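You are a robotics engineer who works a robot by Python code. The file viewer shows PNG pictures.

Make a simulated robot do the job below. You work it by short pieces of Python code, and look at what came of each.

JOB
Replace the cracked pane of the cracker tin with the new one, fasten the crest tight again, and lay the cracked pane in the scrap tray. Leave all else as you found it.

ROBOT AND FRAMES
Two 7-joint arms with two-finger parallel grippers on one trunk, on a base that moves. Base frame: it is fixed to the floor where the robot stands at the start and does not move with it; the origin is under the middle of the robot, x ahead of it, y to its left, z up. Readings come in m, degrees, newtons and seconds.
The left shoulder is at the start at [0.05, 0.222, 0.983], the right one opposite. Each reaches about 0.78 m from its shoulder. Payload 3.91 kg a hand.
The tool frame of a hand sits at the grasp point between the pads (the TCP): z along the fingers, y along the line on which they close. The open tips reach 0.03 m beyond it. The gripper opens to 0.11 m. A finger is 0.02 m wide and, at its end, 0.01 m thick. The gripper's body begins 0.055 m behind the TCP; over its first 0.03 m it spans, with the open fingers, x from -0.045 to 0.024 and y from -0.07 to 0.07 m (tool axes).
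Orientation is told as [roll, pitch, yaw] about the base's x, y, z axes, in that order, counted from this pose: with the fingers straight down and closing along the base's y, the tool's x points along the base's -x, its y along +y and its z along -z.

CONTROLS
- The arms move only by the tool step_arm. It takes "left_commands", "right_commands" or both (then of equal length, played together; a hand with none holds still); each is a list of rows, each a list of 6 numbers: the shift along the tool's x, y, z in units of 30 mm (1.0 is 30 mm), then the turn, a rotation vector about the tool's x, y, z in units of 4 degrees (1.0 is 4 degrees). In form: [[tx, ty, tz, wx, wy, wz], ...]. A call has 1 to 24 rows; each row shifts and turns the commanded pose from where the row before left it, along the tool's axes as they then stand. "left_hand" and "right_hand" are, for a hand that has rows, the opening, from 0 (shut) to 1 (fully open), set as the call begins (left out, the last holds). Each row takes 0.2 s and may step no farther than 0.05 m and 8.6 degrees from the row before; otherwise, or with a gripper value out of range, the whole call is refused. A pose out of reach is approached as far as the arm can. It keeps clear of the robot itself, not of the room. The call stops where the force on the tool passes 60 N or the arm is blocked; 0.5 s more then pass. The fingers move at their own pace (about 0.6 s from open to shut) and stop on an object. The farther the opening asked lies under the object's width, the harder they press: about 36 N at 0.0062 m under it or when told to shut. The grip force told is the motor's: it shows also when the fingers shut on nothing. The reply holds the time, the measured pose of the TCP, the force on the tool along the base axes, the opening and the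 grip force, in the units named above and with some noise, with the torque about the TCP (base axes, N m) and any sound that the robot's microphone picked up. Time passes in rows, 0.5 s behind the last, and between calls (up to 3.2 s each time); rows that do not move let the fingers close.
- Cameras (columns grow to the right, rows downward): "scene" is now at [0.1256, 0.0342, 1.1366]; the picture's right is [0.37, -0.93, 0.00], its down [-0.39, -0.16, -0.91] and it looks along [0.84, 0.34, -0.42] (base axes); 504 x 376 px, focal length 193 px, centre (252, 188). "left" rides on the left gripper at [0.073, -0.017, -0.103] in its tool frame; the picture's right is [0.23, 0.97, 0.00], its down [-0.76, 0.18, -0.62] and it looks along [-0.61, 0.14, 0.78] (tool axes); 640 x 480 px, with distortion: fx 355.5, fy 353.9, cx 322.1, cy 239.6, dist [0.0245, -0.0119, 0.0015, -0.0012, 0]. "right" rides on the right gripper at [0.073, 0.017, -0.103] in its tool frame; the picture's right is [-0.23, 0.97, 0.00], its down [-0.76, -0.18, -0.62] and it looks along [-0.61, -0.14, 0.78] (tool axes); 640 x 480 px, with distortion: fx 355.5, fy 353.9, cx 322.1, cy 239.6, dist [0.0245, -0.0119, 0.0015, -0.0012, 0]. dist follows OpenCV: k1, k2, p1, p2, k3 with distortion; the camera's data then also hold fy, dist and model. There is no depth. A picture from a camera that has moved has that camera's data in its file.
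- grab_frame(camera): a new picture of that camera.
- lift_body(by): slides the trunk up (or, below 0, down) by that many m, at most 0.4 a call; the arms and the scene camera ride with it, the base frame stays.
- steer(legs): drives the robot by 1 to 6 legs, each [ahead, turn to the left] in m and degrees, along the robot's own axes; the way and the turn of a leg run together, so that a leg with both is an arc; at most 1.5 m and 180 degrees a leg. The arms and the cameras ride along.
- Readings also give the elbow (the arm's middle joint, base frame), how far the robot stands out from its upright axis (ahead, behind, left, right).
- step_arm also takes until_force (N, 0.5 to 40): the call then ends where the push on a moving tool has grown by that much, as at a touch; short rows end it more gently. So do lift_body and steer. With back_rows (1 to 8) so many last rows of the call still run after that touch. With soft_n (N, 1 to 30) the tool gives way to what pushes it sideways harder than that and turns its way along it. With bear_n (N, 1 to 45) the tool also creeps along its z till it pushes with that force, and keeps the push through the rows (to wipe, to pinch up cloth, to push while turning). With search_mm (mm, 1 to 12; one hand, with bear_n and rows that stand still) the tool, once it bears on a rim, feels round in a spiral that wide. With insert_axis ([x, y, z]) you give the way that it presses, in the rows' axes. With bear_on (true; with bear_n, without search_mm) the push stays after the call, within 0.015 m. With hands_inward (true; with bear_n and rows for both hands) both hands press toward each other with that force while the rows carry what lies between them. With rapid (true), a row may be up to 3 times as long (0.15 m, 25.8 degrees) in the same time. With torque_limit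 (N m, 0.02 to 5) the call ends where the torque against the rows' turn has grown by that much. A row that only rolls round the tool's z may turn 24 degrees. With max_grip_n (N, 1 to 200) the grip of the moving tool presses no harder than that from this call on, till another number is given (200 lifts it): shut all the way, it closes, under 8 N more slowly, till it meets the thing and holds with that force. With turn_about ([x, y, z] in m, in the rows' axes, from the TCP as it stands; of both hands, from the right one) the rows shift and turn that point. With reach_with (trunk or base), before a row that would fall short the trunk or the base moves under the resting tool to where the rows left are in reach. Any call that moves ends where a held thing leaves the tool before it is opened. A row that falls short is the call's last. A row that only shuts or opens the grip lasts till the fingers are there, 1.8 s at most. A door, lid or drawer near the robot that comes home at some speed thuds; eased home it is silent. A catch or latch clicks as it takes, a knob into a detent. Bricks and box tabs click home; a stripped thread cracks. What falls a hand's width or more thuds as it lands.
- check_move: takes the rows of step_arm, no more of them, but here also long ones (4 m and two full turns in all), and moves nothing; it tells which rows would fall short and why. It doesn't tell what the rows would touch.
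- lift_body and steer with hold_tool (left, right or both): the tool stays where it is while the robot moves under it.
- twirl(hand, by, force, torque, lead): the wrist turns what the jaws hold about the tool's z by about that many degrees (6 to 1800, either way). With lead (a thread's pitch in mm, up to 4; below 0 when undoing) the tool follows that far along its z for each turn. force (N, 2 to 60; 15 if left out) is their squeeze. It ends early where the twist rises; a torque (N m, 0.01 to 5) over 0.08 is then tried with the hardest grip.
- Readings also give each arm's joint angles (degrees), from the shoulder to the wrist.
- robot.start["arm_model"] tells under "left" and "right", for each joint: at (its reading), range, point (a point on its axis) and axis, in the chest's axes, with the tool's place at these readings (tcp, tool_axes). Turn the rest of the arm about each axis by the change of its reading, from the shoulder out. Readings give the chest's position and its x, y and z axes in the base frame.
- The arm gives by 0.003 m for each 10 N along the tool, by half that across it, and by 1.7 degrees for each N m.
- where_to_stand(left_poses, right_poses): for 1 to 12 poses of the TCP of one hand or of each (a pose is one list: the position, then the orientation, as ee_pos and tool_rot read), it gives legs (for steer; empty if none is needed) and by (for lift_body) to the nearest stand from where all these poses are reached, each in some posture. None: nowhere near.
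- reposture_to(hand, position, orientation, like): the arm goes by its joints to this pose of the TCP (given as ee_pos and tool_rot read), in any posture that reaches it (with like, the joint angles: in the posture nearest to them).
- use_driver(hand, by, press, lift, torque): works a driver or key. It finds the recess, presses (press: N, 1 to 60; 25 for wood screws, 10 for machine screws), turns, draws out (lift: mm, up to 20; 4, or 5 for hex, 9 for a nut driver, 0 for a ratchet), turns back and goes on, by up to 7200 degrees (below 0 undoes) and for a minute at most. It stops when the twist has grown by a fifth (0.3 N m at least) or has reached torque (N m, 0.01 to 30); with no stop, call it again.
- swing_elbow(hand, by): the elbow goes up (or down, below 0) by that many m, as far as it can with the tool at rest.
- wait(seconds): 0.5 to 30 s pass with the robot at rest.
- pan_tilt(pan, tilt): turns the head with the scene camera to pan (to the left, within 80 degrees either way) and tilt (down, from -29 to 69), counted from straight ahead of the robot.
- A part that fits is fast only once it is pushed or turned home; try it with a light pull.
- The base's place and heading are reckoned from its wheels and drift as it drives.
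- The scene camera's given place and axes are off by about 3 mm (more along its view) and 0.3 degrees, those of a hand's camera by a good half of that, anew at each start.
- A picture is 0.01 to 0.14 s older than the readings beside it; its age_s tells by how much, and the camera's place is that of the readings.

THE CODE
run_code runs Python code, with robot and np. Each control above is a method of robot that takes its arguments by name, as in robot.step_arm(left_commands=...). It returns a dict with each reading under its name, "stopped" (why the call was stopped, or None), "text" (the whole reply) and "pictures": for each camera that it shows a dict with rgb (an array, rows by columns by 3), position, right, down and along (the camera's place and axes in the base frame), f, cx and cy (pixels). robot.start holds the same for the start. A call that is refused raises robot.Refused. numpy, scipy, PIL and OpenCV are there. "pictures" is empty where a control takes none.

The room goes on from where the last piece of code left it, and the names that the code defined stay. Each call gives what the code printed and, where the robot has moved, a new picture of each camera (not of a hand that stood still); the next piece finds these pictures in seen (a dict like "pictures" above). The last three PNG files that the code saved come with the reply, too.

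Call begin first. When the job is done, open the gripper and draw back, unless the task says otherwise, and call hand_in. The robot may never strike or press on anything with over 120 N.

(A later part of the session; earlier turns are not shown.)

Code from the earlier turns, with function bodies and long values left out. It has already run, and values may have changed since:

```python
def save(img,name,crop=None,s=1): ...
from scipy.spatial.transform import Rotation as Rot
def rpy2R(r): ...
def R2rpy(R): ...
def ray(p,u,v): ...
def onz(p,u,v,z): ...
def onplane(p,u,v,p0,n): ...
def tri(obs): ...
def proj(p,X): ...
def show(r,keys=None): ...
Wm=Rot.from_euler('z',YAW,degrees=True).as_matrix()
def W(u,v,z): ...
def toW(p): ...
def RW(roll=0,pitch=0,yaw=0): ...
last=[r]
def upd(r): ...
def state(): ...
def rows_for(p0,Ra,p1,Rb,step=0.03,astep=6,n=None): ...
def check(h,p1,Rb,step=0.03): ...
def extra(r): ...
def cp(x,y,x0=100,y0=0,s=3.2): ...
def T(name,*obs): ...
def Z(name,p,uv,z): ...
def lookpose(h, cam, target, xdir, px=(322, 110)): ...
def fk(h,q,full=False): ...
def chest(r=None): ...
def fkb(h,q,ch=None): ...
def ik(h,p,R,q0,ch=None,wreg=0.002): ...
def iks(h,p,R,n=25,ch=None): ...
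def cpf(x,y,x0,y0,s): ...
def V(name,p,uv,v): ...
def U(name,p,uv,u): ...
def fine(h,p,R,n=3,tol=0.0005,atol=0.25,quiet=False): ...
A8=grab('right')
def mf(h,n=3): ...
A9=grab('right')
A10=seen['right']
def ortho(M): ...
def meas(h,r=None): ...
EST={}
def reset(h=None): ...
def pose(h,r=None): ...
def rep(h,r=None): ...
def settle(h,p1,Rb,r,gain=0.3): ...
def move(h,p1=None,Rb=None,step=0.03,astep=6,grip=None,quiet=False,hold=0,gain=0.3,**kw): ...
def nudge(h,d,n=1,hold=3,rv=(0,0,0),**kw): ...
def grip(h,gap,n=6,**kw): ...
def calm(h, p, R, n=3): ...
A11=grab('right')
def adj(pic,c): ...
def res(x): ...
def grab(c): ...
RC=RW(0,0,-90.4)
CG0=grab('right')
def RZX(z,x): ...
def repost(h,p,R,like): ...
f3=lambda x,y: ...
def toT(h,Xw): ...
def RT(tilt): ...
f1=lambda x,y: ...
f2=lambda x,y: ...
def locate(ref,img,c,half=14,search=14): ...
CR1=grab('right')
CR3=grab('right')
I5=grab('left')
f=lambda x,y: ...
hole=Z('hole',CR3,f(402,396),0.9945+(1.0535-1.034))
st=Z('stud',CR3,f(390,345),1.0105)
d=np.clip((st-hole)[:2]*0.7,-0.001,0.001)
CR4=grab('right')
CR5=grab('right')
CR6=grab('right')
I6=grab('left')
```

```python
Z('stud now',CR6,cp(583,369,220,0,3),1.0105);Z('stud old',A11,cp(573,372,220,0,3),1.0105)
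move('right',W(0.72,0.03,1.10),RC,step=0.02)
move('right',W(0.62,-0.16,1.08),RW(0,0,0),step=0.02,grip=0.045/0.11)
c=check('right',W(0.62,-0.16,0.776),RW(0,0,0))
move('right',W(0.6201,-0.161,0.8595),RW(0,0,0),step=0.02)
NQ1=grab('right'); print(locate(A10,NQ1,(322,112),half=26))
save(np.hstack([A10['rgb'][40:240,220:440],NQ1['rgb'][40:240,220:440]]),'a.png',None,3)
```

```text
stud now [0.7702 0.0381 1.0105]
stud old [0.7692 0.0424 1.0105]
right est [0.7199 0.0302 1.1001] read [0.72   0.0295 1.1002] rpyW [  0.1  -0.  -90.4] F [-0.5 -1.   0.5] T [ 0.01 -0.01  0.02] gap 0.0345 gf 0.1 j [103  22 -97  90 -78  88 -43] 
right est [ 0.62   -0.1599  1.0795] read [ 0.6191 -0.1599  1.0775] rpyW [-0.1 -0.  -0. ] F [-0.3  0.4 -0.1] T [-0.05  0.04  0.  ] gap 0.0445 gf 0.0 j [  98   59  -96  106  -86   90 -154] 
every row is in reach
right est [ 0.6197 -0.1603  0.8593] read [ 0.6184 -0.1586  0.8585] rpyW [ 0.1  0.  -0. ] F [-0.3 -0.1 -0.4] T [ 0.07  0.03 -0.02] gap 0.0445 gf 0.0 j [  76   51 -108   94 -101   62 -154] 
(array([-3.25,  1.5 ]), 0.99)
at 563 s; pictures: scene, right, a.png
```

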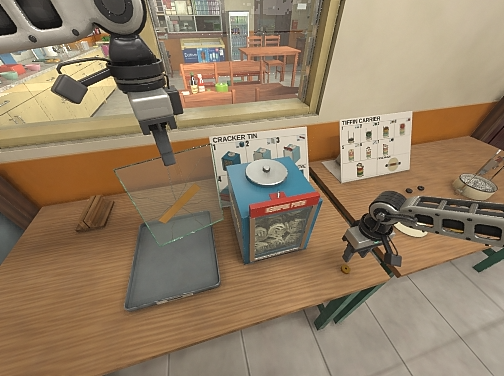

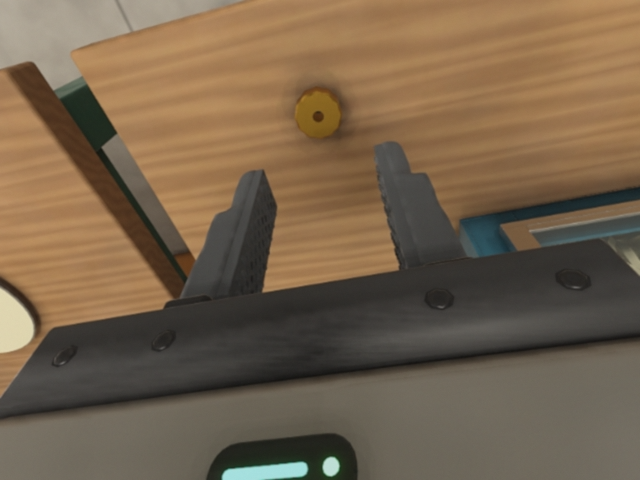

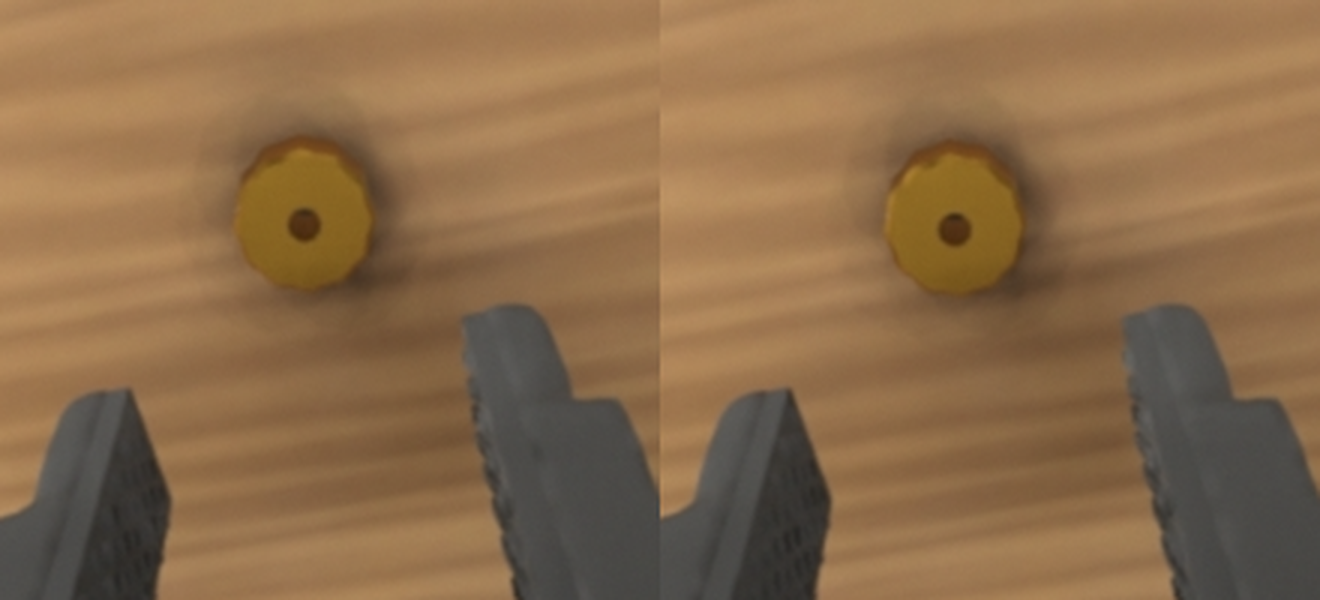

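```python
d=toW(onz(NQ1,322-3.25,115+1.5,0.758)-onz(NQ1,322,115,0.758)); print(d)
pN=pose('right')[0]+W(d[0],d[1],0)
move('right',[pN[0],pN[1],0.80],RW(0,0,0),step=0.012,gain=0.1)
move('right',[pN[0],pN[1],0.7765],RW(0,0,0),step=0.004,until_force=4,gain=0.1)
NQ2=grab('right'); print(locate(A9,NQ2,(322,182),half=26))
save(np.hstack([A9['rgb'][110:240,240:420],NQ2['rgb'][110:240,240:420]]),'a.png',None,4)
print('tool-frame hole', toT('right',toW(onz(NQ2,*(np.array(cp(408,423,220,80,4))+locate(A9,NQ2,(322,182),half=26)[0]),0.758))))
```

```text
[ 0.0004 -0.002   0.    ]
right est [ 0.62   -0.1623  0.7998] read [ 0.6182 -0.1626  0.7987] rpyW [ 0.  0. -0.] F [ 0.2  0.3 -0.2] T [ 0.02  0.03 -0.03] gap 0.0445 gf 0.1 j [  69   47 -109   84 -103   55 -156] 
right est [ 0.6201 -0.1623  0.7764] read [ 0.6192 -0.1623  0.7751] rpyW [ 0.  0. -0.] F [-0.2 -0.5 -0.1] T [ 0.    0.02 -0.01] gap 0.0445 gf 0.1 j [  66   44 -109   80 -103   53 -157] 
(array([ 0.75, -0.75]), 0.98)
tool-frame hole [0.0027 0.0013 0.0184]
at 566 s; pictures: scene, right, a.png
```

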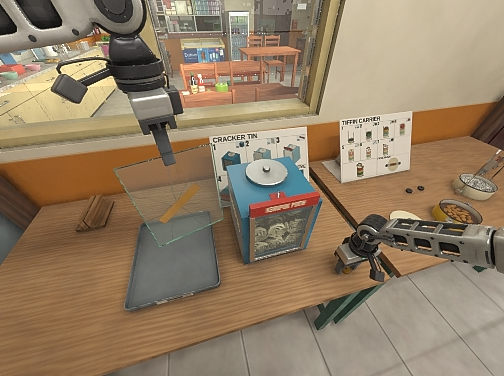

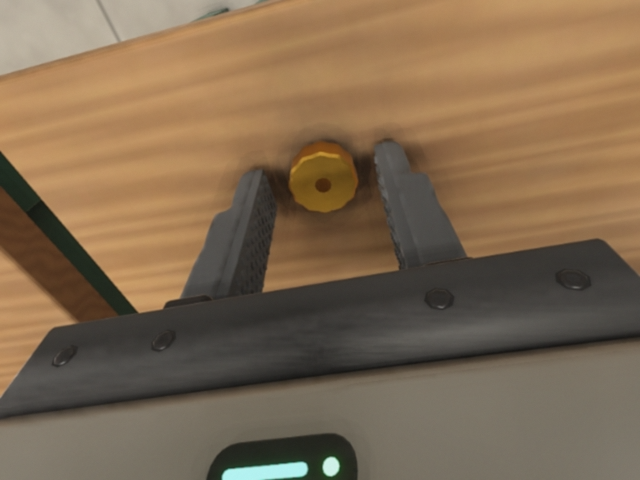

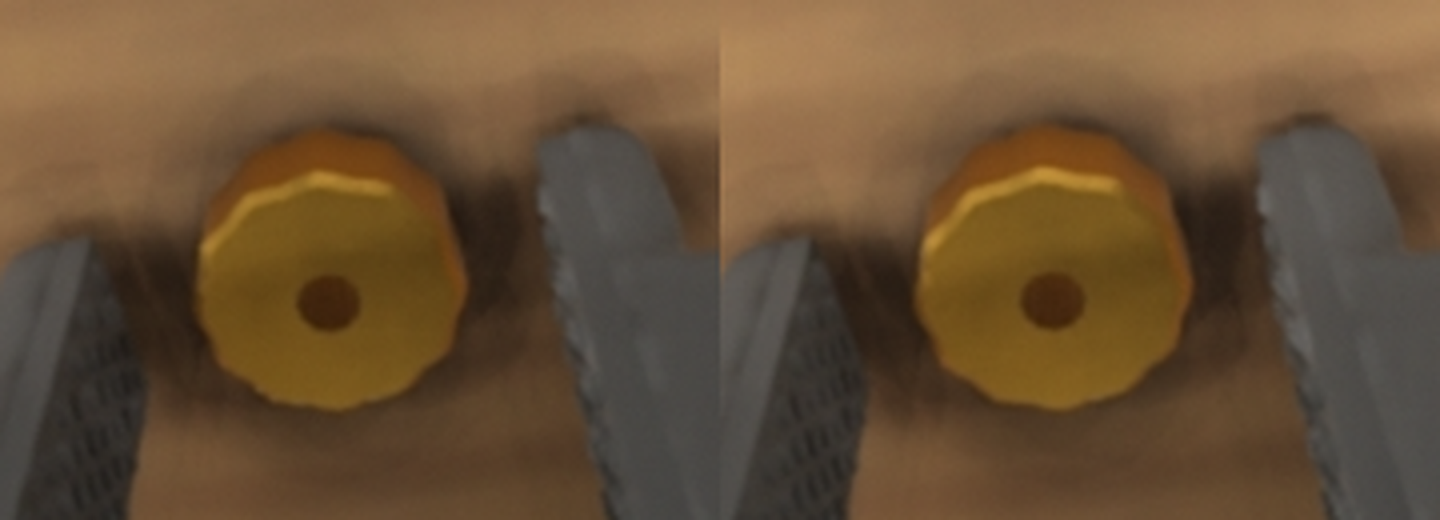

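```python
nudge('right',(-0.0016,0.0004,0),hold=2)
grip('right',0.033,n=3)
grip('right',0,n=8,max_grip_n=25)
NQ3=grab('right'); print(locate(A9,NQ3,(322,182),half=20))
nudge('right',(0,0,0.01),n=3)
move('right',W(0.62,-0.16,1.09),RW(0,0,0),step=0.02)
move('right',W(0.770,0.039,1.10),RW(0,0,0),step=0.015)
calm('right',W(0.770,0.039,1.10),RW(0,0,0),2)
NS1=grab('right'); save(np.hstack([A8['rgb'][80:230,250:400],NS1['rgb'][80:230,250:400]]),'a.png',None,4.8)
print('stud',locate(A8,NS1,(322,119),half=14,search=8),'nut',locate(A8,NS1,(322,184),half=14,search=10))
```

```text
right est [ 0.6185 -0.1619  0.7764] read [ 0.6176 -0.1622  0.7759] rpyW [ 0.  0. -0.] F [-0.8 -0.1  0. ] T [-0.   -0.01  0.03] gap 0.0445 gf 0.0 j [  66   44 -109   81 -104   52 -156] 
right est [ 0.6185 -0.1619  0.7764] read [ 0.6175 -0.1623  0.7756] rpyW [ 0.  0. -0.] F [ 0.2 -0.   0. ] T [0.   0.   0.01] gap 0.0333 gf 0.1 j [  66   44 -109   80 -104   53 -156] 
right est [ 0.6185 -0.1619  0.7764] read [ 0.6176 -0.1626  0.7754] rpyW [ 0.  0. -0.] F [-0.1  0.1  0.1] T [-0.02 -0.01  0.  ] gap 0.0267 gf 21.7 j [  66   44 -109   80 -104   53 -156] 
(array([0.75, 4.25]), 0.93)
right est [ 0.6185 -0.1619  0.7864] read [ 0.6175 -0.161   0.7858] rpyW [ 0.  0. -0.] F [ 0.3  0.1 -0.3] T [-0.01 -0.01  0.  ] gap 0.0267 gf 21.3 j [  68   45 -109   82 -104   54 -156] 
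right est [ 0.62   -0.1604  1.09  ] read [ 0.6195 -0.1617  1.09  ] rpyW [-0.   0.  -0.1] F [ 0.5  0.5 -0.5] T [-0.04  0.05 -0.02] gap 0.0267 gf 21.3 j [ 102   59  -97  105  -83   91 -154] 
right est [0.7698 0.0392 1.0999] read [0.7687 0.0394 1.0998] rpyW [-0.   0.1 -0. ] F [ 0.3 -0.3 -1. ] T [-0.   -0.02  0.02] gap 0.0267 gf 21.1 j [ 100   13  -94   73  -80   91 -141] 
right est [0.7699 0.0389 1.0999] read [0.7686 0.0389 1.0993] rpyW [0.1 0.  0. ] F [-0.6  0.7 -0.6] T [ 0.01 -0.    0.01] gap 0.0267 gf 21.3 j [ 100   14  -94   73  -80   91 -141] 
stud (array([0.75, 2.5 ]), 0.96) nut (array([0.75, 6.5 ]), 1.0)
at 581 s; pictures: scene, right, a.png
```

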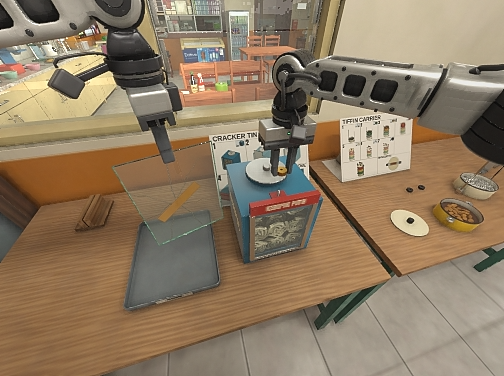

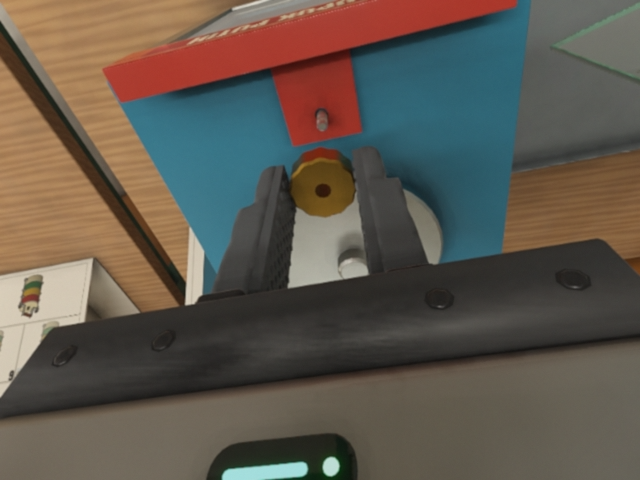

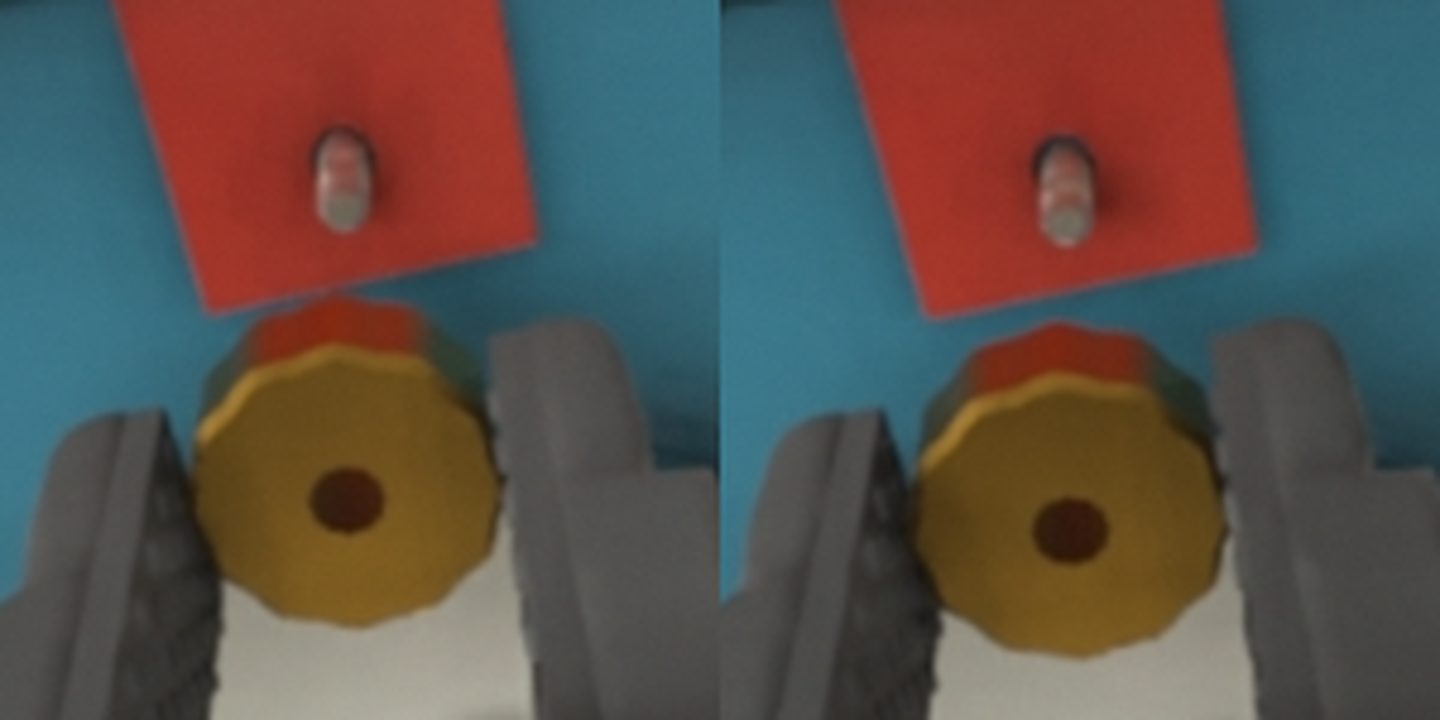

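```python
move('right',W(0.7699,0.0389,1.085),RW(0,0,0),step=0.01,gain=0)
Y0=grab('right')
move('right',W(0.7699,0.0389,1.085),RW(0,0,-90),gain=0)
Y1=grab('right')
move('right',W(0.7699,0.0389,1.085),RW(0,0,-179),gain=0)
Y2=grab('right')
save(np.hstack([Y['rgb'][100:180,290:360] for Y in (Y0,Y1,Y2)]),'a.png',None,7)
```

```text
right est [0.7699 0.0389 1.085 ] read [0.7696 0.0395 1.0855] rpyW [0. 0. 0.] F [-0.2 -0.2 -0.3] T [-0.03  0.03  0.01] gap 0.0267 gf 21.1 j [  98   14  -95   74  -81   89 -141] 
right est [0.7699 0.0389 1.085 ] read [0.7701 0.0383 1.0839] rpyW [  0.   0. -90.] F [-0.3 -0.3  0.3] T [ 0.01  0.01 -0.01] gap 0.0267 gf 21.6 j [100  13 -99  74 -79  87 -51] 
right est [0.7699 0.0389 1.085 ] read [0.7689 0.0386 1.0843] rpyW [   0.    0. -179.] F [ 0.2  0.1 -0.1] T [ 0.02 -0.01  0.02] gap 0.0267 gf 21.3 j [ 104   13 -104   74  -74   84   37]
at 588 s; pictures: scene, right, a.png
```

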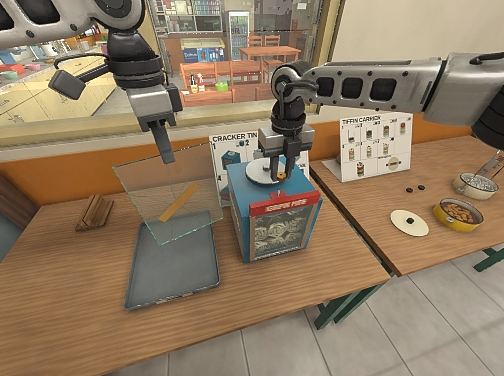

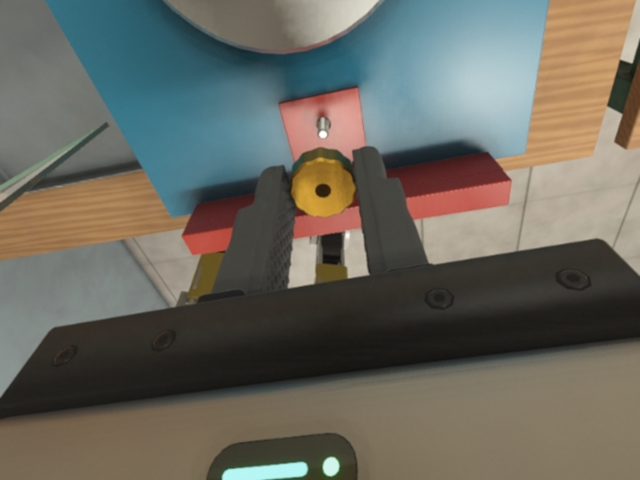

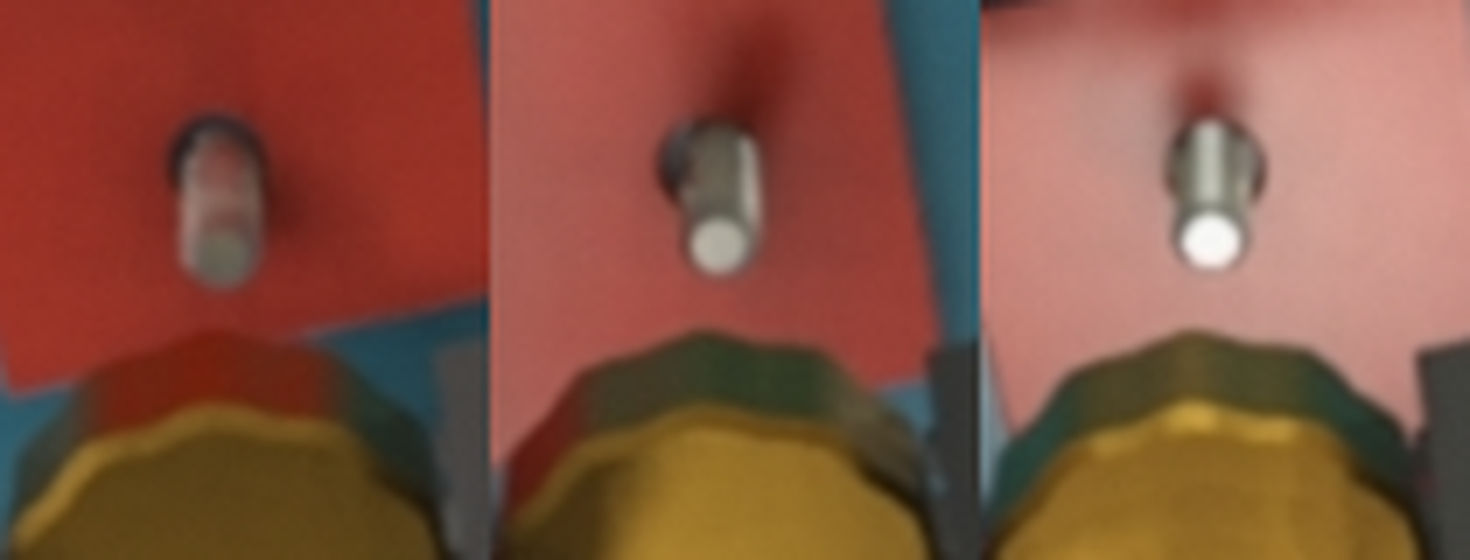

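```python
move('right',W(0.7702,0.0386,1.07),RW(0,0,0),gain=0)
move('right',W(0.7702,0.0386,1.049),RW(0,0,0),step=0.004,until_force=2.5,gain=0)
for i in range(18):
    F=nudge('right',(0,0,-0.001),n=1)
    if F[2]>1.8: break
NS2=grab('right'); save(NS2,'a.png',(270,130,380,240),7)
```

```text
right est [0.7702 0.0386 1.07  ] read [0.7702 0.039  1.0707] rpyW [0. 0. 0.] F [ 0.6 -0.1  0.6] T [0.04 0.03 0.  ] gap 0.0267 gf 21.0 j [  96   14  -95   74  -83   88 -141] 
right est [0.7702 0.0386 1.049 ] read [0.7705 0.038  1.0506] rpyW [0. 0. 0.] F [-0.5  0.3 -1. ] T [-0.   -0.01  0.02] gap 0.0267 gf 21.4 j [  94   14  -96   74  -85   86 -140] 
right est [0.7702 0.0386 1.048 ] read [0.769  0.0378 1.0474] rpyW [0. 0. 0.] F [ 0.   0.3 -0.5] T [-0.01  0.    0.  ] gap 0.0267 gf 20.7 j [  94   14  -96   74  -85   86 -140] 
right est [0.7702 0.0386 1.047 ] read [0.7682 0.0383 1.0467] rpyW [0. 0. 0.] F [-0.3 -0.1 -0.7] T [-0.04  0.01  0.  ] gap 0.0267 gf 21.7 j [  94   14  -96   74  -85   86 -140] 
right est [0.7702 0.0386 1.046 ] read [0.7694 0.0383 1.0451] rpyW [0. 0. 0.] F [-0.2  0.  -0.7] T [ 0.02 -0.01  0.  ] gap 0.0267 gf 21.2 j [  94   14  -96   74  -85   86 -140] 
right est [0.7702 0.0386 1.045 ] read [0.7696 0.0382 1.0448] rpyW [0. 0. 0.] F [-0.3  0.  -0.4] T [-0.03 -0.03  0.  ] gap 0.0267 gf 21.5 j [  94   14  -96   74  -85   86 -140] 
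right est [0.7702 0.0386 1.044 ] read [0.7703 0.0395 1.044 ] rpyW [0. 0. 0.] F [ 0.2  0.1 -0.7] T [-0.01 -0.03  0.  ] gap 0.0267 gf 21.2 j [  94   14  -96   74  -85   86 -140] 
right est [0.7702 0.0386 1.043 ] read [0.7686 0.0399 1.0436] rpyW [0. 0. 0.] F [ 0.1  0.1 -0.7] T [-0.01  0.02  0.04] gap 0.0267 gf 21.4 j [  94   14  -96   74  -85   86 -140] 
right est [0.7702 0.0386 1.042 ] read [0.7691 0.0388 1.0423] rpyW [0. 0. 0.] F [ 0.2  0.2 -0.1] T [-0.02 -0.02  0.03] gap 0.0267 gf 21.1 j [  94   14  -96   74  -85   86 -140] 
right est [0.7702 0.0386 1.041 ] read [0.77   0.0379 1.0408] rpyW [0. 0. 0.] F [ 0.1 -0.1 -0.4] T [ 0.02 -0.    0.  ] gap 0.0267 gf 21.5 j [  93   14  -96   74  -85   85 -140] 
right est [0.7702 0.0386 1.04  ] read [0.7699 0.0381 1.0409] rpyW [0. 0. 0.] F [ 0.3  0.4 -0.4] T [ 0.01 -0.03  0.  ] gap 0.0267 gf 21.5 j [  93   14  -96   74  -85   85 -140] 
right est [0.7702 0.0386 1.039 ] read [0.7701 0.038  1.0383] rpyW [0. 0. 0.] F [-0.3  0.4 -0.3] T [0.02 0.01 0.01] gap 0.0267 gf 21.0 j [  93   14  -97   74  -85   85 -140] 
right est [0.7702 0.0386 1.038 ] read [0.7695 0.0392 1.0385] rpyW [0. 0. 0.] F [-0.4 -0.1 -0.5] T [ 0.01 -0.01 -0.01] gap 0.0267 gf 21.4 j [  93   14  -97   74  -86   85 -140] 
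right est [0.7702 0.0386 1.037 ] read [0.7702 0.038  1.0363] rpyW [0. 0. 0.] F [ 0.1 -0.  -0.5] T [ 0.03  0.03 -0.01] gap 0.0267 gf 21.0 j [  93   14  -97   74  -86   85 -140] 
right est [0.7702 0.0386 1.036 ] read [0.7703 0.0381 1.0359] rpyW [0. 0. 0.] F [-0.2 -0.1 -0.5] T [0.01 0.03 0.  ] gap 0.0267 gf 21.3 j [  93   14  -97   74  -86   85 -140] 
right est [0.7702 0.0386 1.035 ] read [0.7712 0.0375 1.0356] rpyW [0. 0. 0.] F [-0.1 -0.1 -0.6] T [-0.02  0.01 -0.01] gap 0.0267 gf 21.3 j [  93   14  -97   74  -86   85 -140] 
right est [0.7702 0.0386 1.034 ] read [0.769  0.0388 1.0331] rpyW [0. 0. 0.] F [-0.   0.1 -1.3] T [-0.   -0.02  0.02] gap 0.0267 gf 21.6 j [  93   14  -97   74  -86   85 -140] 
right est [0.7702 0.0386 1.033 ] read [0.7694 0.0388 1.0329] rpyW [0. 0. 0.] F [ 0.2  0.2 -0.5] T [-0.02  0.    0.  ] gap 0.0267 gf 21.1 j [  93   14  -97   74  -86   85 -140] 
right est [0.7702 0.0386 1.032 ] read [0.769  0.0398 1.0317] rpyW [0. 0. 0.] F [-1.2 -0.4  1.1] T [ 0.04  0.03 -0.01] gap 0.0267 gf 20.9 j [  93   14  -97   74  -86   85 -140] 
right est [0.7702 0.0386 1.031 ] read [0.769  0.0398 1.0317] rpyW [0. 0. 0.] F [-0.2 -0.2  2.5] T [ 0.02  0.03 -0.01] gap 0.0267 gf 21.6 j [  93   14  -97   74  -86   85 -140]
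at 613 s; pictures: scene, right, a.png
```

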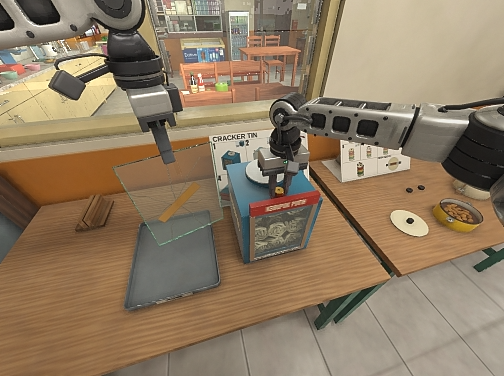

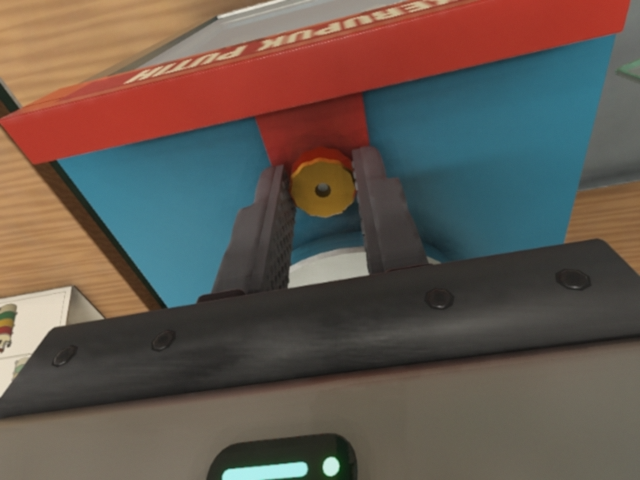

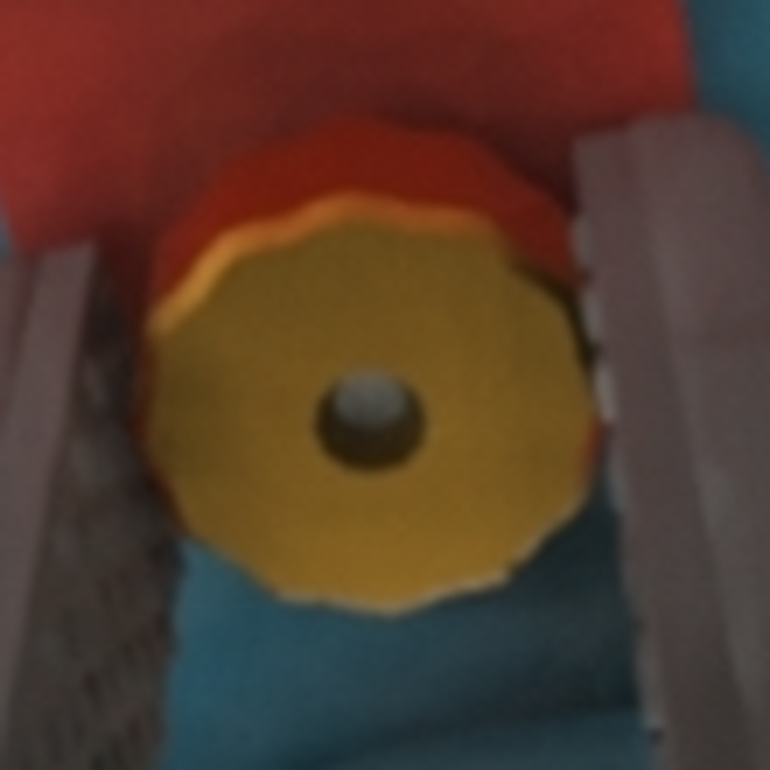

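```python
for k in range(3):
    rows=[[0,0,0.001*(8/360)/0.03,0,0,2.0]]*10+[[0]*6]*3
    r=upd(robot.step_arm(right_commands=rows,torque_limit=0.12))
    p0,Ra=pose('right'); EST['right']=(p0-[0,0,0.001*80/360],Ra@Rot.from_euler('z',80,degrees=True).as_matrix())
    if r['stopped']: reset('right')
    rep('right')
    if r['stopped']: break
F=nudge('right',(0,0,0.001));F=nudge('right',(0,0,0.001))
F=nudge('right',(0,0,-0.001))
NS3=grab('right'); save(NS3,'a.png',(270,130,380,240),7)
```

```text
right est [0.7702 0.0386 1.0308] read [0.769  0.04   1.0314] rpyW [  0.   0. -80.] F [0.3 1.4 3.2] T [0.03 0.04 0.06] gap 0.0267 gf 20.7 j [  95   14 -100   74  -83   83  -61] 
right est [0.7702 0.0386 1.0306] read [0.7692 0.0399 1.0312] rpyW [   0.    0. -160.] F [-0.7  0.2  3.2] T [0.03 0.   0.05] gap 0.0267 gf 21.0 j [  97   13 -103   74  -81   81   19] 
right est [0.7702 0.0386 1.0303] read [0.7697 0.0387 1.0319] rpyW [  0.   0. 120.] F [-0.3 -0.   0.2] T [-0.01  0.03 -0.04] gap 0.0267 gf 21.2 j [  98   12 -106   74  -79   79   99] 
right est [0.7702 0.0386 1.0313] read [0.7697 0.0387 1.0319] rpyW [  0.   0. 120.] F [-0.9  0.7 -4.1] T [ 0.02 -0.05 -0.02] gap 0.0267 gf 21.0 j [  98   12 -106   74  -79   79   99] 
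right est [0.7702 0.0386 1.0323] read [0.7697 0.0387 1.0319] rpyW [  0.   0. 120.] F [-1.5  0.  -5.3] T [0.   0.02 0.  ] gap 0.0267 gf 21.4 j [  98   12 -106   74  -79   79   99] 
right est [0.7702 0.0386 1.0313] read [0.7697 0.0387 1.0319] rpyW [  0.   0. 120.] F [-1.6  0.4 -5.6] T [ 0.    0.   -0.03] gap 0.0267 gf 21.5 j [  98   12 -106   74  -79   79   99]
at 624 s; pictures: scene, right, a.png
```

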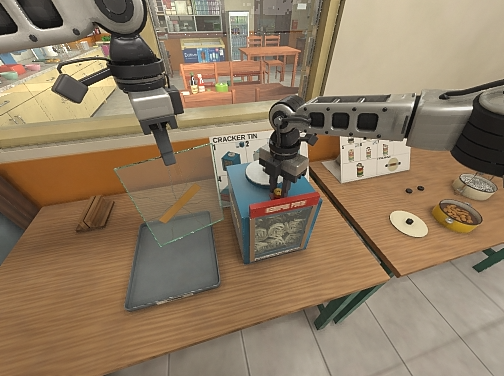

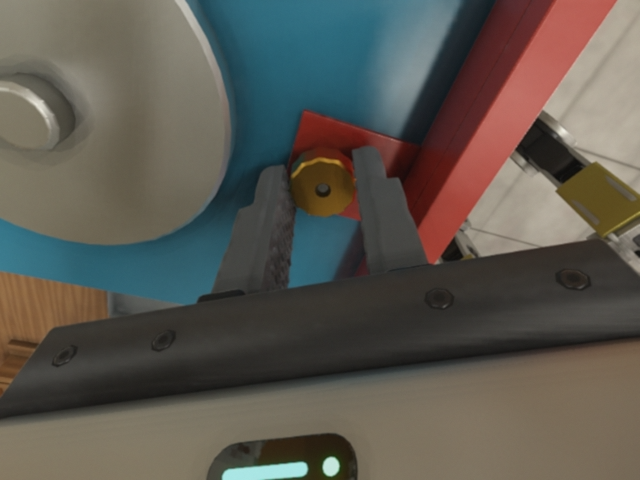

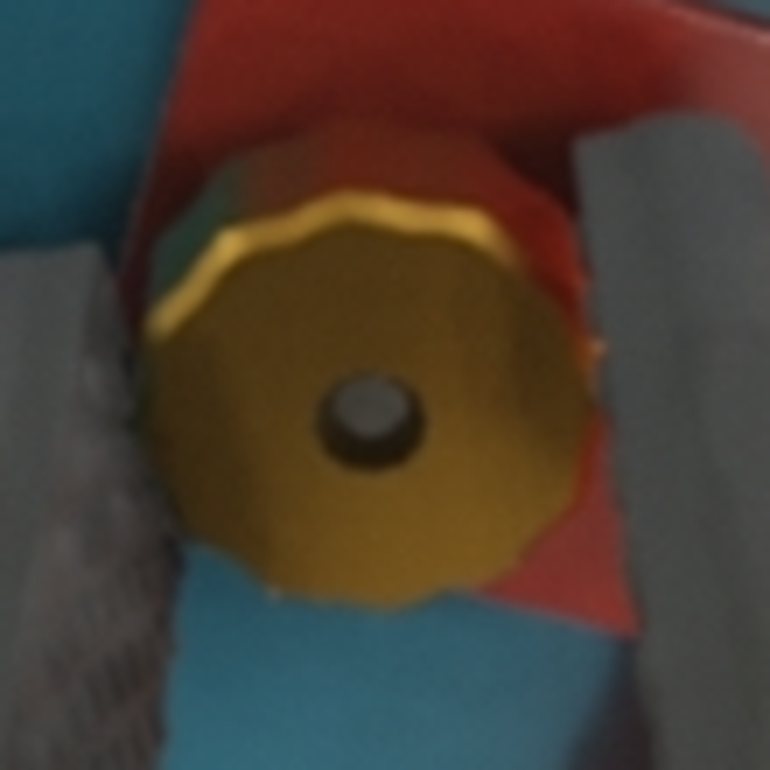

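```python
F=nudge('right',(0.0,0,-0.0012))
r=upd(robot.twirl(hand='right',by=1000,force=15,lead=1.0)); reset('right'); rep('right'); print(extra(r)[1])
NS4=grab('right'); save(NS4,'a.png',(270,130,380,240),7)
```

```text
right est [0.7702 0.0386 1.0301] read [0.7697 0.0387 1.0319] rpyW [  0.   0. 120.] F [-1.3 -0.1 -0.8] T [-0.05  0.07 -0.02] gap 0.0267 gf 21.1 j [  98   12 -106   74  -79   79   99] 
right est [0.7698 0.04   1.035 ] read [0.7695 0.0393 1.0342] rpyW [   0.2    0.5 -160.4] F [0.1 0.1 0.1] T [ 0.05 -0.02  0.03] gap 0.0426 gf 0.1 j [ 88  14 -90  75 -92  88  21] 
     fingers rolled : 1000.0
     strokes : 7
['left_mean force: [-0.11, -0.06, -3.3]', 'right_mean force: [0.04, 0.16, 0.11]', 'fingers rolled: 1000.0', 'strokes: 7']
at 690 s; pictures: scene, right, left, a.png
```

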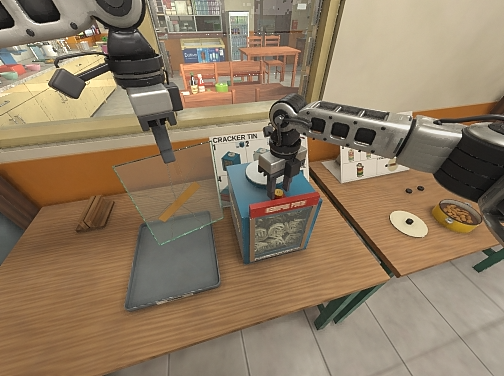

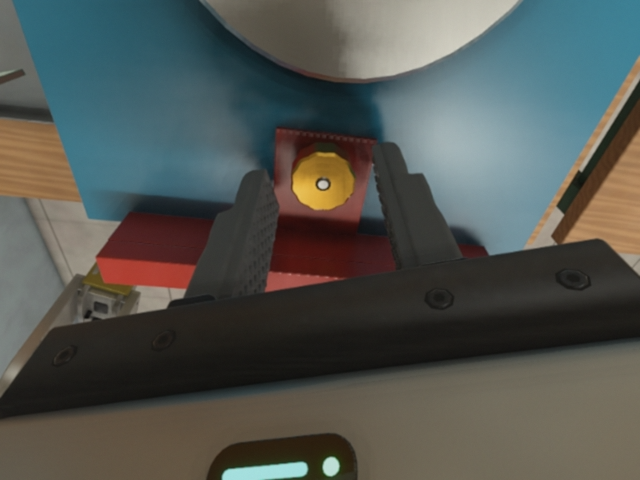

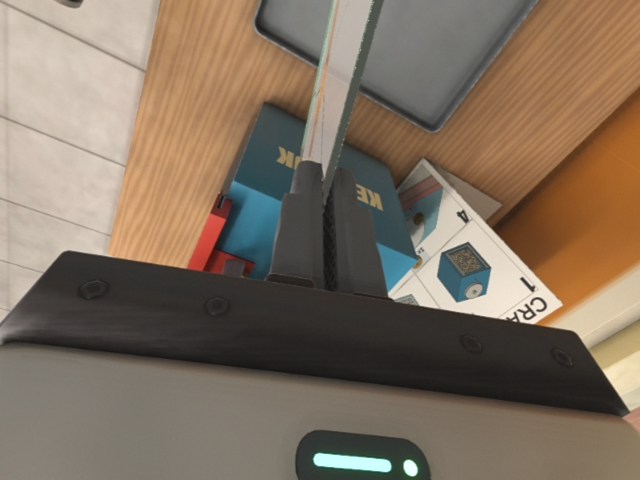

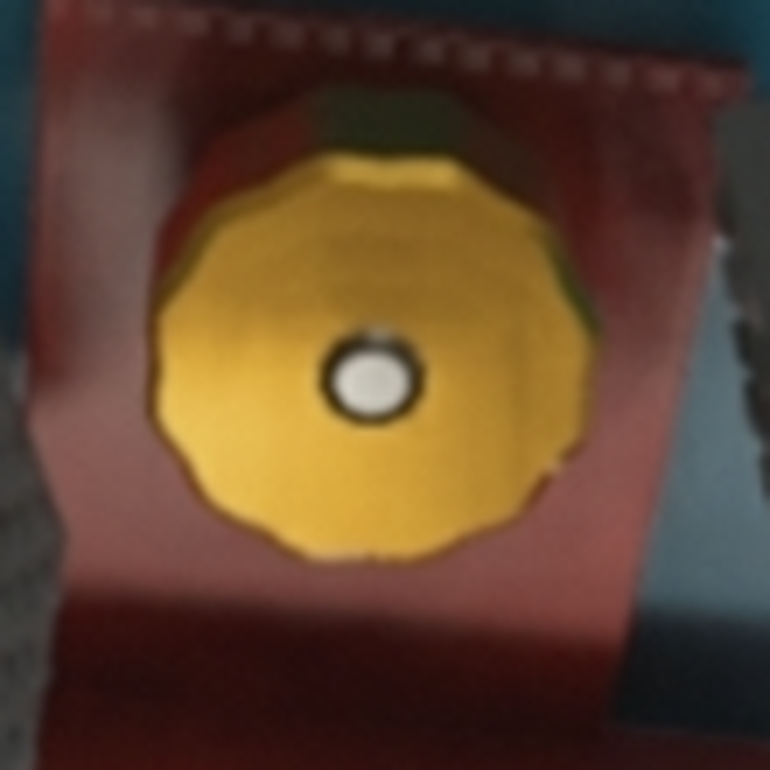

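```python
move('right',W(0.7699,0.0391,1.0295),RW(0,0,-20),step=0.002,astep=8)
calm('right',W(0.7699,0.0391,1.029),RW(0,0,-20),2)
r=upd(robot.twirl(hand='right',by=900,force=15,lead=1.0)); reset('right'); rep('right'); print(extra(r)[1])
NS5=grab('right'); save(NS5,'a.png',(270,130,380,240),7)
```

```text
right est [0.7701 0.0391 1.0293] read [0.7697 0.0388 1.0286] rpyW [ -0.   -0.  -19.9] F [-0.3  0.3  0. ] T [-0.05  0.01  0.01] gap 0.0426 gf 0.0 j [  88   14  -91   74  -92   88 -120] 
right est [0.7702 0.0392 1.0289] read [0.7706 0.039  1.0282] rpyW [ -0.   -0.1 -20.1] F [-0.1  0.7  0.5] T [-0.01  0.02 -0.02] gap 0.0426 gf 0.0 j [  88   14  -91   74  -92   88 -120] 
right est [0.7699 0.0387 1.0323] read [0.7686 0.0385 1.0318] rpyW [ -0.3   0.3 -45.9] F [-0.1 -0.1  0.3] T [-0.03  0.01 -0.01] gap 0.0419 gf 0.0 j [ 87  14 -90  74 -92  89 -94] it turns too hard, or the strokes slip, at about 0.32 N m
     fingers rolled : 312.0
     strokes : 6
['left_mean force: [0.03, -0.21, -3.12]', 'right_mean force: [-0.08, -0.1, 0.33]', 'fingers rolled: 312.0', 'strokes: 6']
at 734 s; pictures: scene, right, left, a.png
```

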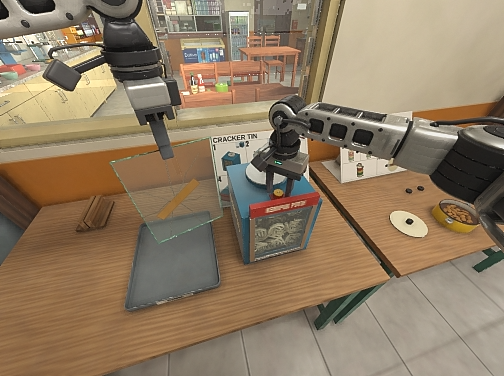

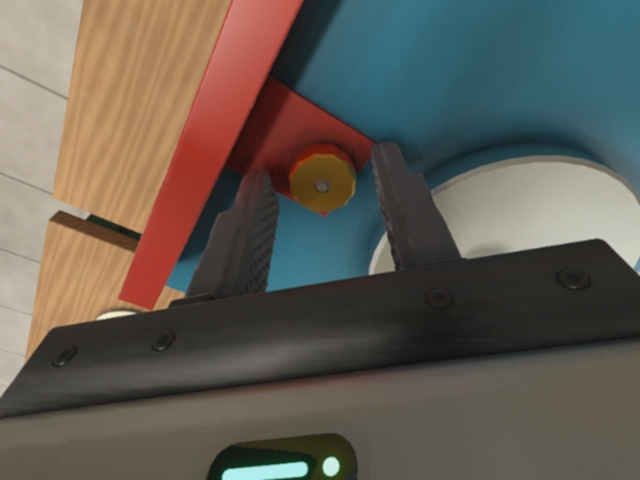

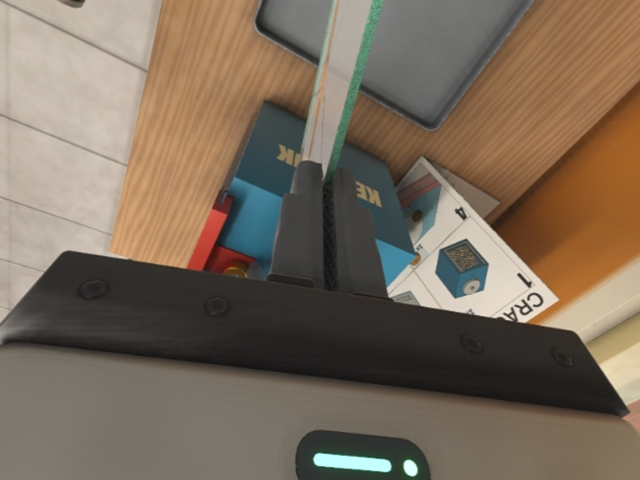

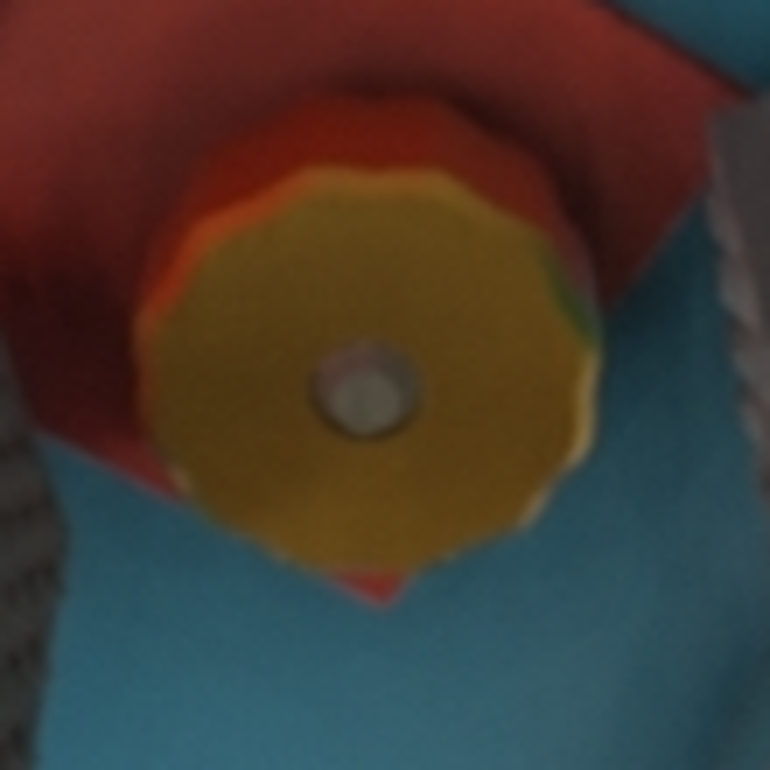

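```python
p0,Ra=pose('right')
move('right',p0+[0,0,0.06],Ra,step=0.01)
move('right',W(0.74,-0.15,1.12),RW(0,0,-120),step=0.02,grip=1)
pv,Rv=lookpose('right',(0.745,-0.215,1.035),(0.755,0.04,1.0),(0,0,-1),px=(322,90))
print(toW(pv),R2rpy(Wm.T@Rv),'tip',toW(pv+Rv[:,2]*0.03))
c=check('right',pv+W(0,-0.06,0.03),Rv)
pv2,Rv2=lookpose('right',(0.745,-0.20,1.06),(0.755,0.04,1.0),(0,0,1),px=(322,90))
print(toW(pv2),R2rpy(Wm.T@Rv2),'tip',toW(pv2+Rv2[:,2]*0.03))
state(); reset('left'); rep('left'); print(last[0]['chest position'])
```

```text
right est [0.7698 0.0391 1.0923] read [0.7693 0.0391 1.0928] rpyW [ -0.3   0.3 -45.9] F [-0.6  0.1 -0.3] T [-0.02  0.01  0.  ] gap 0.0419 gf 0.1 j [ 93  13 -86  73 -88  95 -94] 
right est [ 0.7404 -0.1499  1.1199] read [ 0.7409 -0.149   1.1198] rpyW [  -0.     0.  -119.9] F [ 1.3 -0.4 -0.5] T [ 0.02  0.01 -0.01] gap 0.1101 gf 0.0 j [ 95  35 -86  72 -88  98 -43] 
[ 0.7604 -0.0914  1.0614] [  3.6576 -66.969   87.7543] tip [ 0.7596 -0.0638  1.0496]
right hand would fall short: row 9, 10, 11, 12, 13, 14, 15, 16, 17, 18, 19, 20, 21, 22, 23, 24 (row 9: joint 6 at its end (1 is at the shoulder); short by 0.002 m and 5.0 degrees; no clear posture reaches the last pose from here; it does with the base 0.1 m ahead and 0.0 to the left; it does with the tool turned by [2.0, -12.0, -28.0] degrees about the base axes; with reach_with the robot looks for a place from which the rows are in reach)
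[ 0.7388 -0.0943  0.9894] [-176.3424   88.803    87.6141] tip [ 0.742  -0.0644  0.99  ]
left est [0.7588 0.2797 1.2046] read [0.759  0.2795 1.2044] rpyW [  0.   -0.1 -75.3] F [-0.1  0.1 -3.3] T [ 0.02  0.02 -0.02] gap 0.0026 gf 35.9 j [119  46 -98 104 113 -98   4] 
[0.2507, 0.3046, 1.2424]
at 740 s; pictures: scene, right
```

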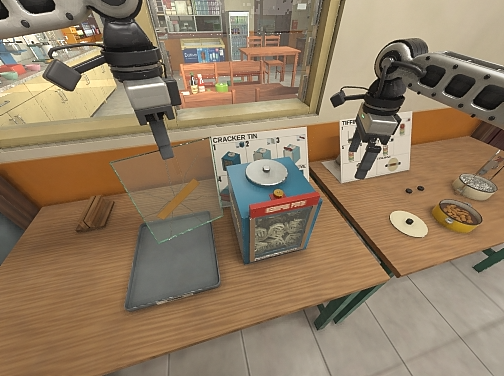

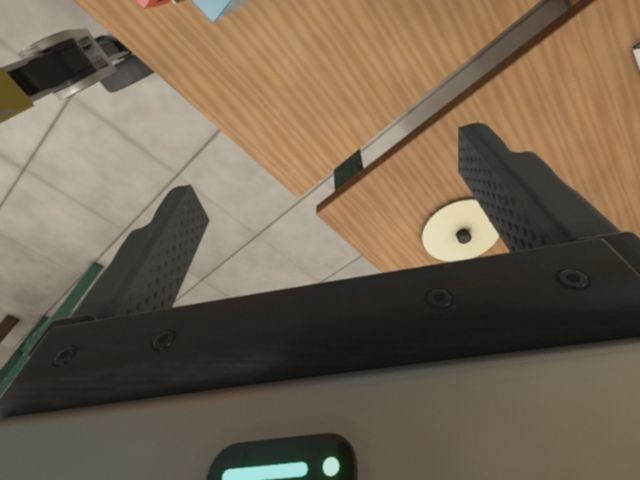

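```python
pv2,Rv2=lookpose('right',(0.73,-0.25,1.065),(0.755,0.04,1.0),(0,0,1),px=(322,75))
print(toW(pv2),'z',toW(Rv2[:,2]),'tip',toW(pv2+Rv2[:,2]*0.03))
pa=pv2+W(0,-0.04,0.10)
c=check('right',pa,Rv2)
if 'every row' in c['text']:
    move('right',pa,Rv2,step=0.02,astep=5)
    c=check('right',pv2,Rv2)
    if 'every row' in c['text']: move('right',pv2,Rv2,step=0.008,until_force=4)
V1=grab('right'); save(V1,'a.png',(250,20,400,130),9)
```

```text
[ 0.7275 -0.1448  0.9934] z [0.1408 0.99   0.0115] tip [ 0.7318 -0.1151  0.9937]
right hand would fall short: row 16 (row 16: joint 6 at its end (1 is at the shoulder); short by 0.003 m and 5.0 degrees; the last pose is in reach with the trunk moved by -0.05 m; with reach_with the robot looks for a place from which the rows are in reach)
at 740 s; pictures: scene, a.png
```

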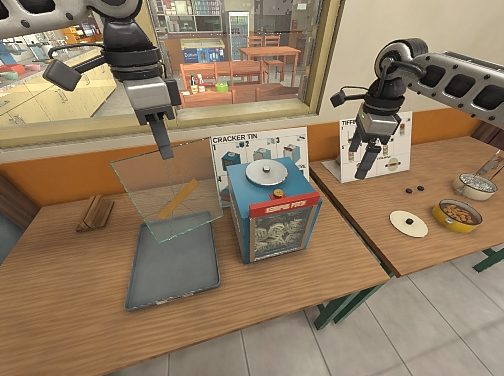

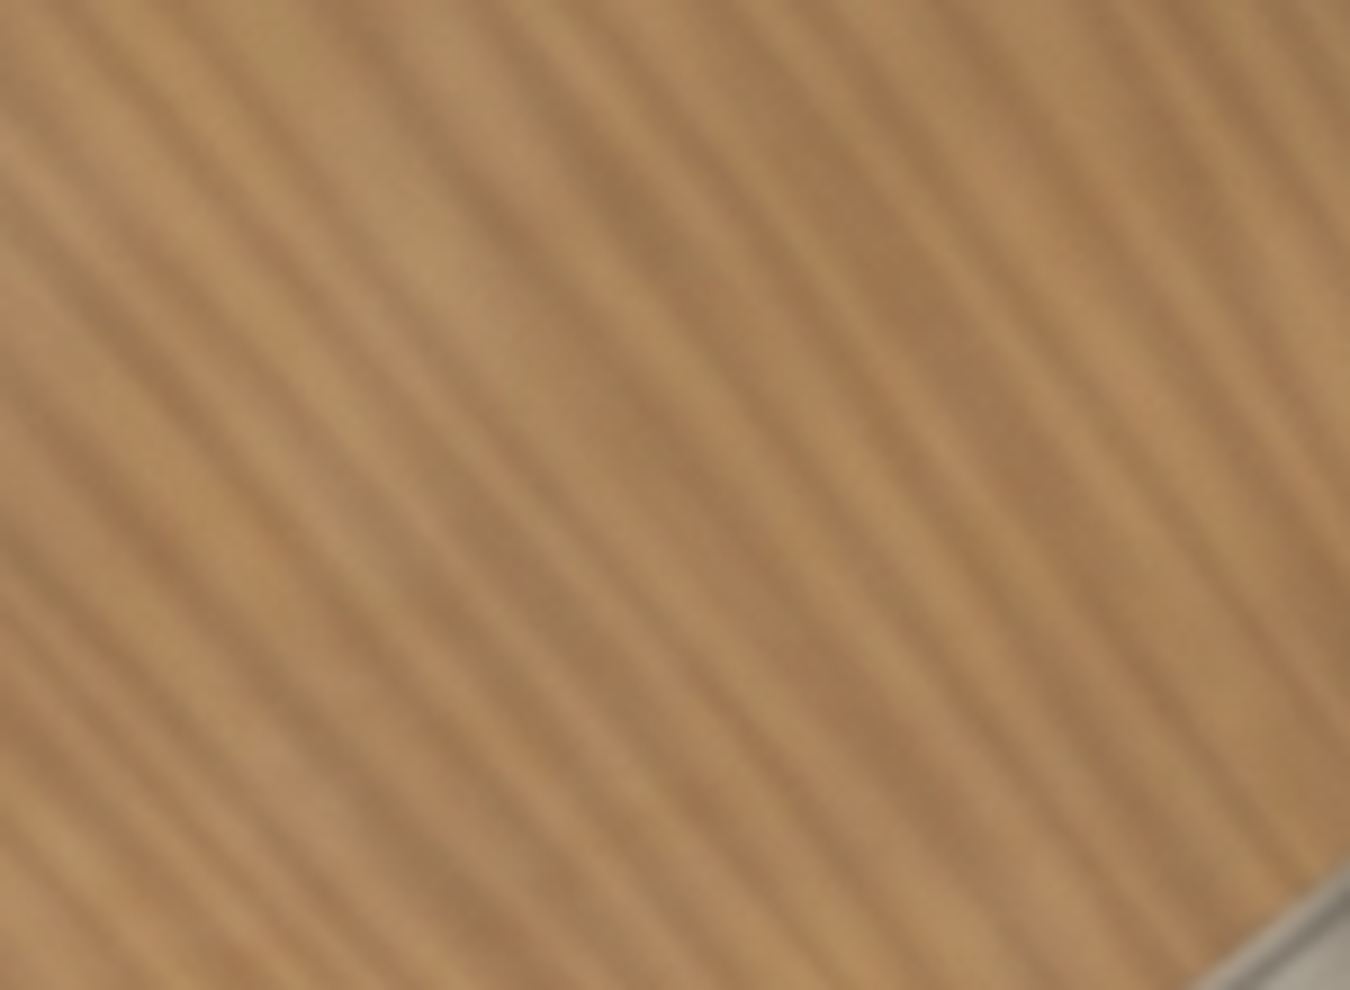

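```python
for cam,px in [((0.70,-0.235,1.075),(322,60)),((0.70,-0.235,1.075),(260,60)),((0.70,-0.235,1.09),(380,60)),((0.69,-0.235,1.10),(322,40))]:
    pv2,Rv2=lookpose('right',cam,(0.765,0.04,1.0),(0,0,1),px=px)
    pa=pv2+W(0,-0.02,0.07)
    print(toW(pv2),'z',toW(Rv2[:,2]),'tip',toW(pv2+Rv2[:,2]*0.03))
    c=check('right',pa,Rv2)
    if 'every row' in c['text']:
        move('right',pa,Rv2,step=0.02,astep=5)
        c=check('right',pv2,Rv2)
        if 'every row' in c['text']: move('right',pv2,Rv2,step=0.008,until_force=4)
        break
V1=grab('right'); uv=proj(V1,W(0.755,0.039,1.003))[0].astype(int); print(uv)
save(V1,'a.png',(uv[0]-75,max(0,uv[1]-50),uv[0]+75,max(0,uv[1]-50)+110),9)
```

```text
[ 0.7108 -0.1358  0.996 ] z [ 0.2751  0.9594 -0.0614] tip [ 0.719  -0.107   0.9941]
every row is in reach
right est [ 0.7106 -0.1558  1.0655] read [ 0.7105 -0.1566  1.065 ] rpyW [   4.4   86.4 -101.6] F [-0.1 -0.3  0.1] T [0.02 0.01 0.03] gap 0.1101 gf 0.0 j [ 56  43 -55  50 -29  93 -98] 
every row is in reach
right est [ 0.7109 -0.1358  0.9957] read [ 0.7117 -0.1356  0.9953] rpyW [   3.5   86.4 -102.4] F [ 0.1  0.2 -0.2] T [ 0.02 -0.02  0.02] gap 0.1101 gf 0.1 j [  51   37  -56   42  -31   93 -107] 
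[309  54]
at 747 s; pictures: scene, right, a.png
```

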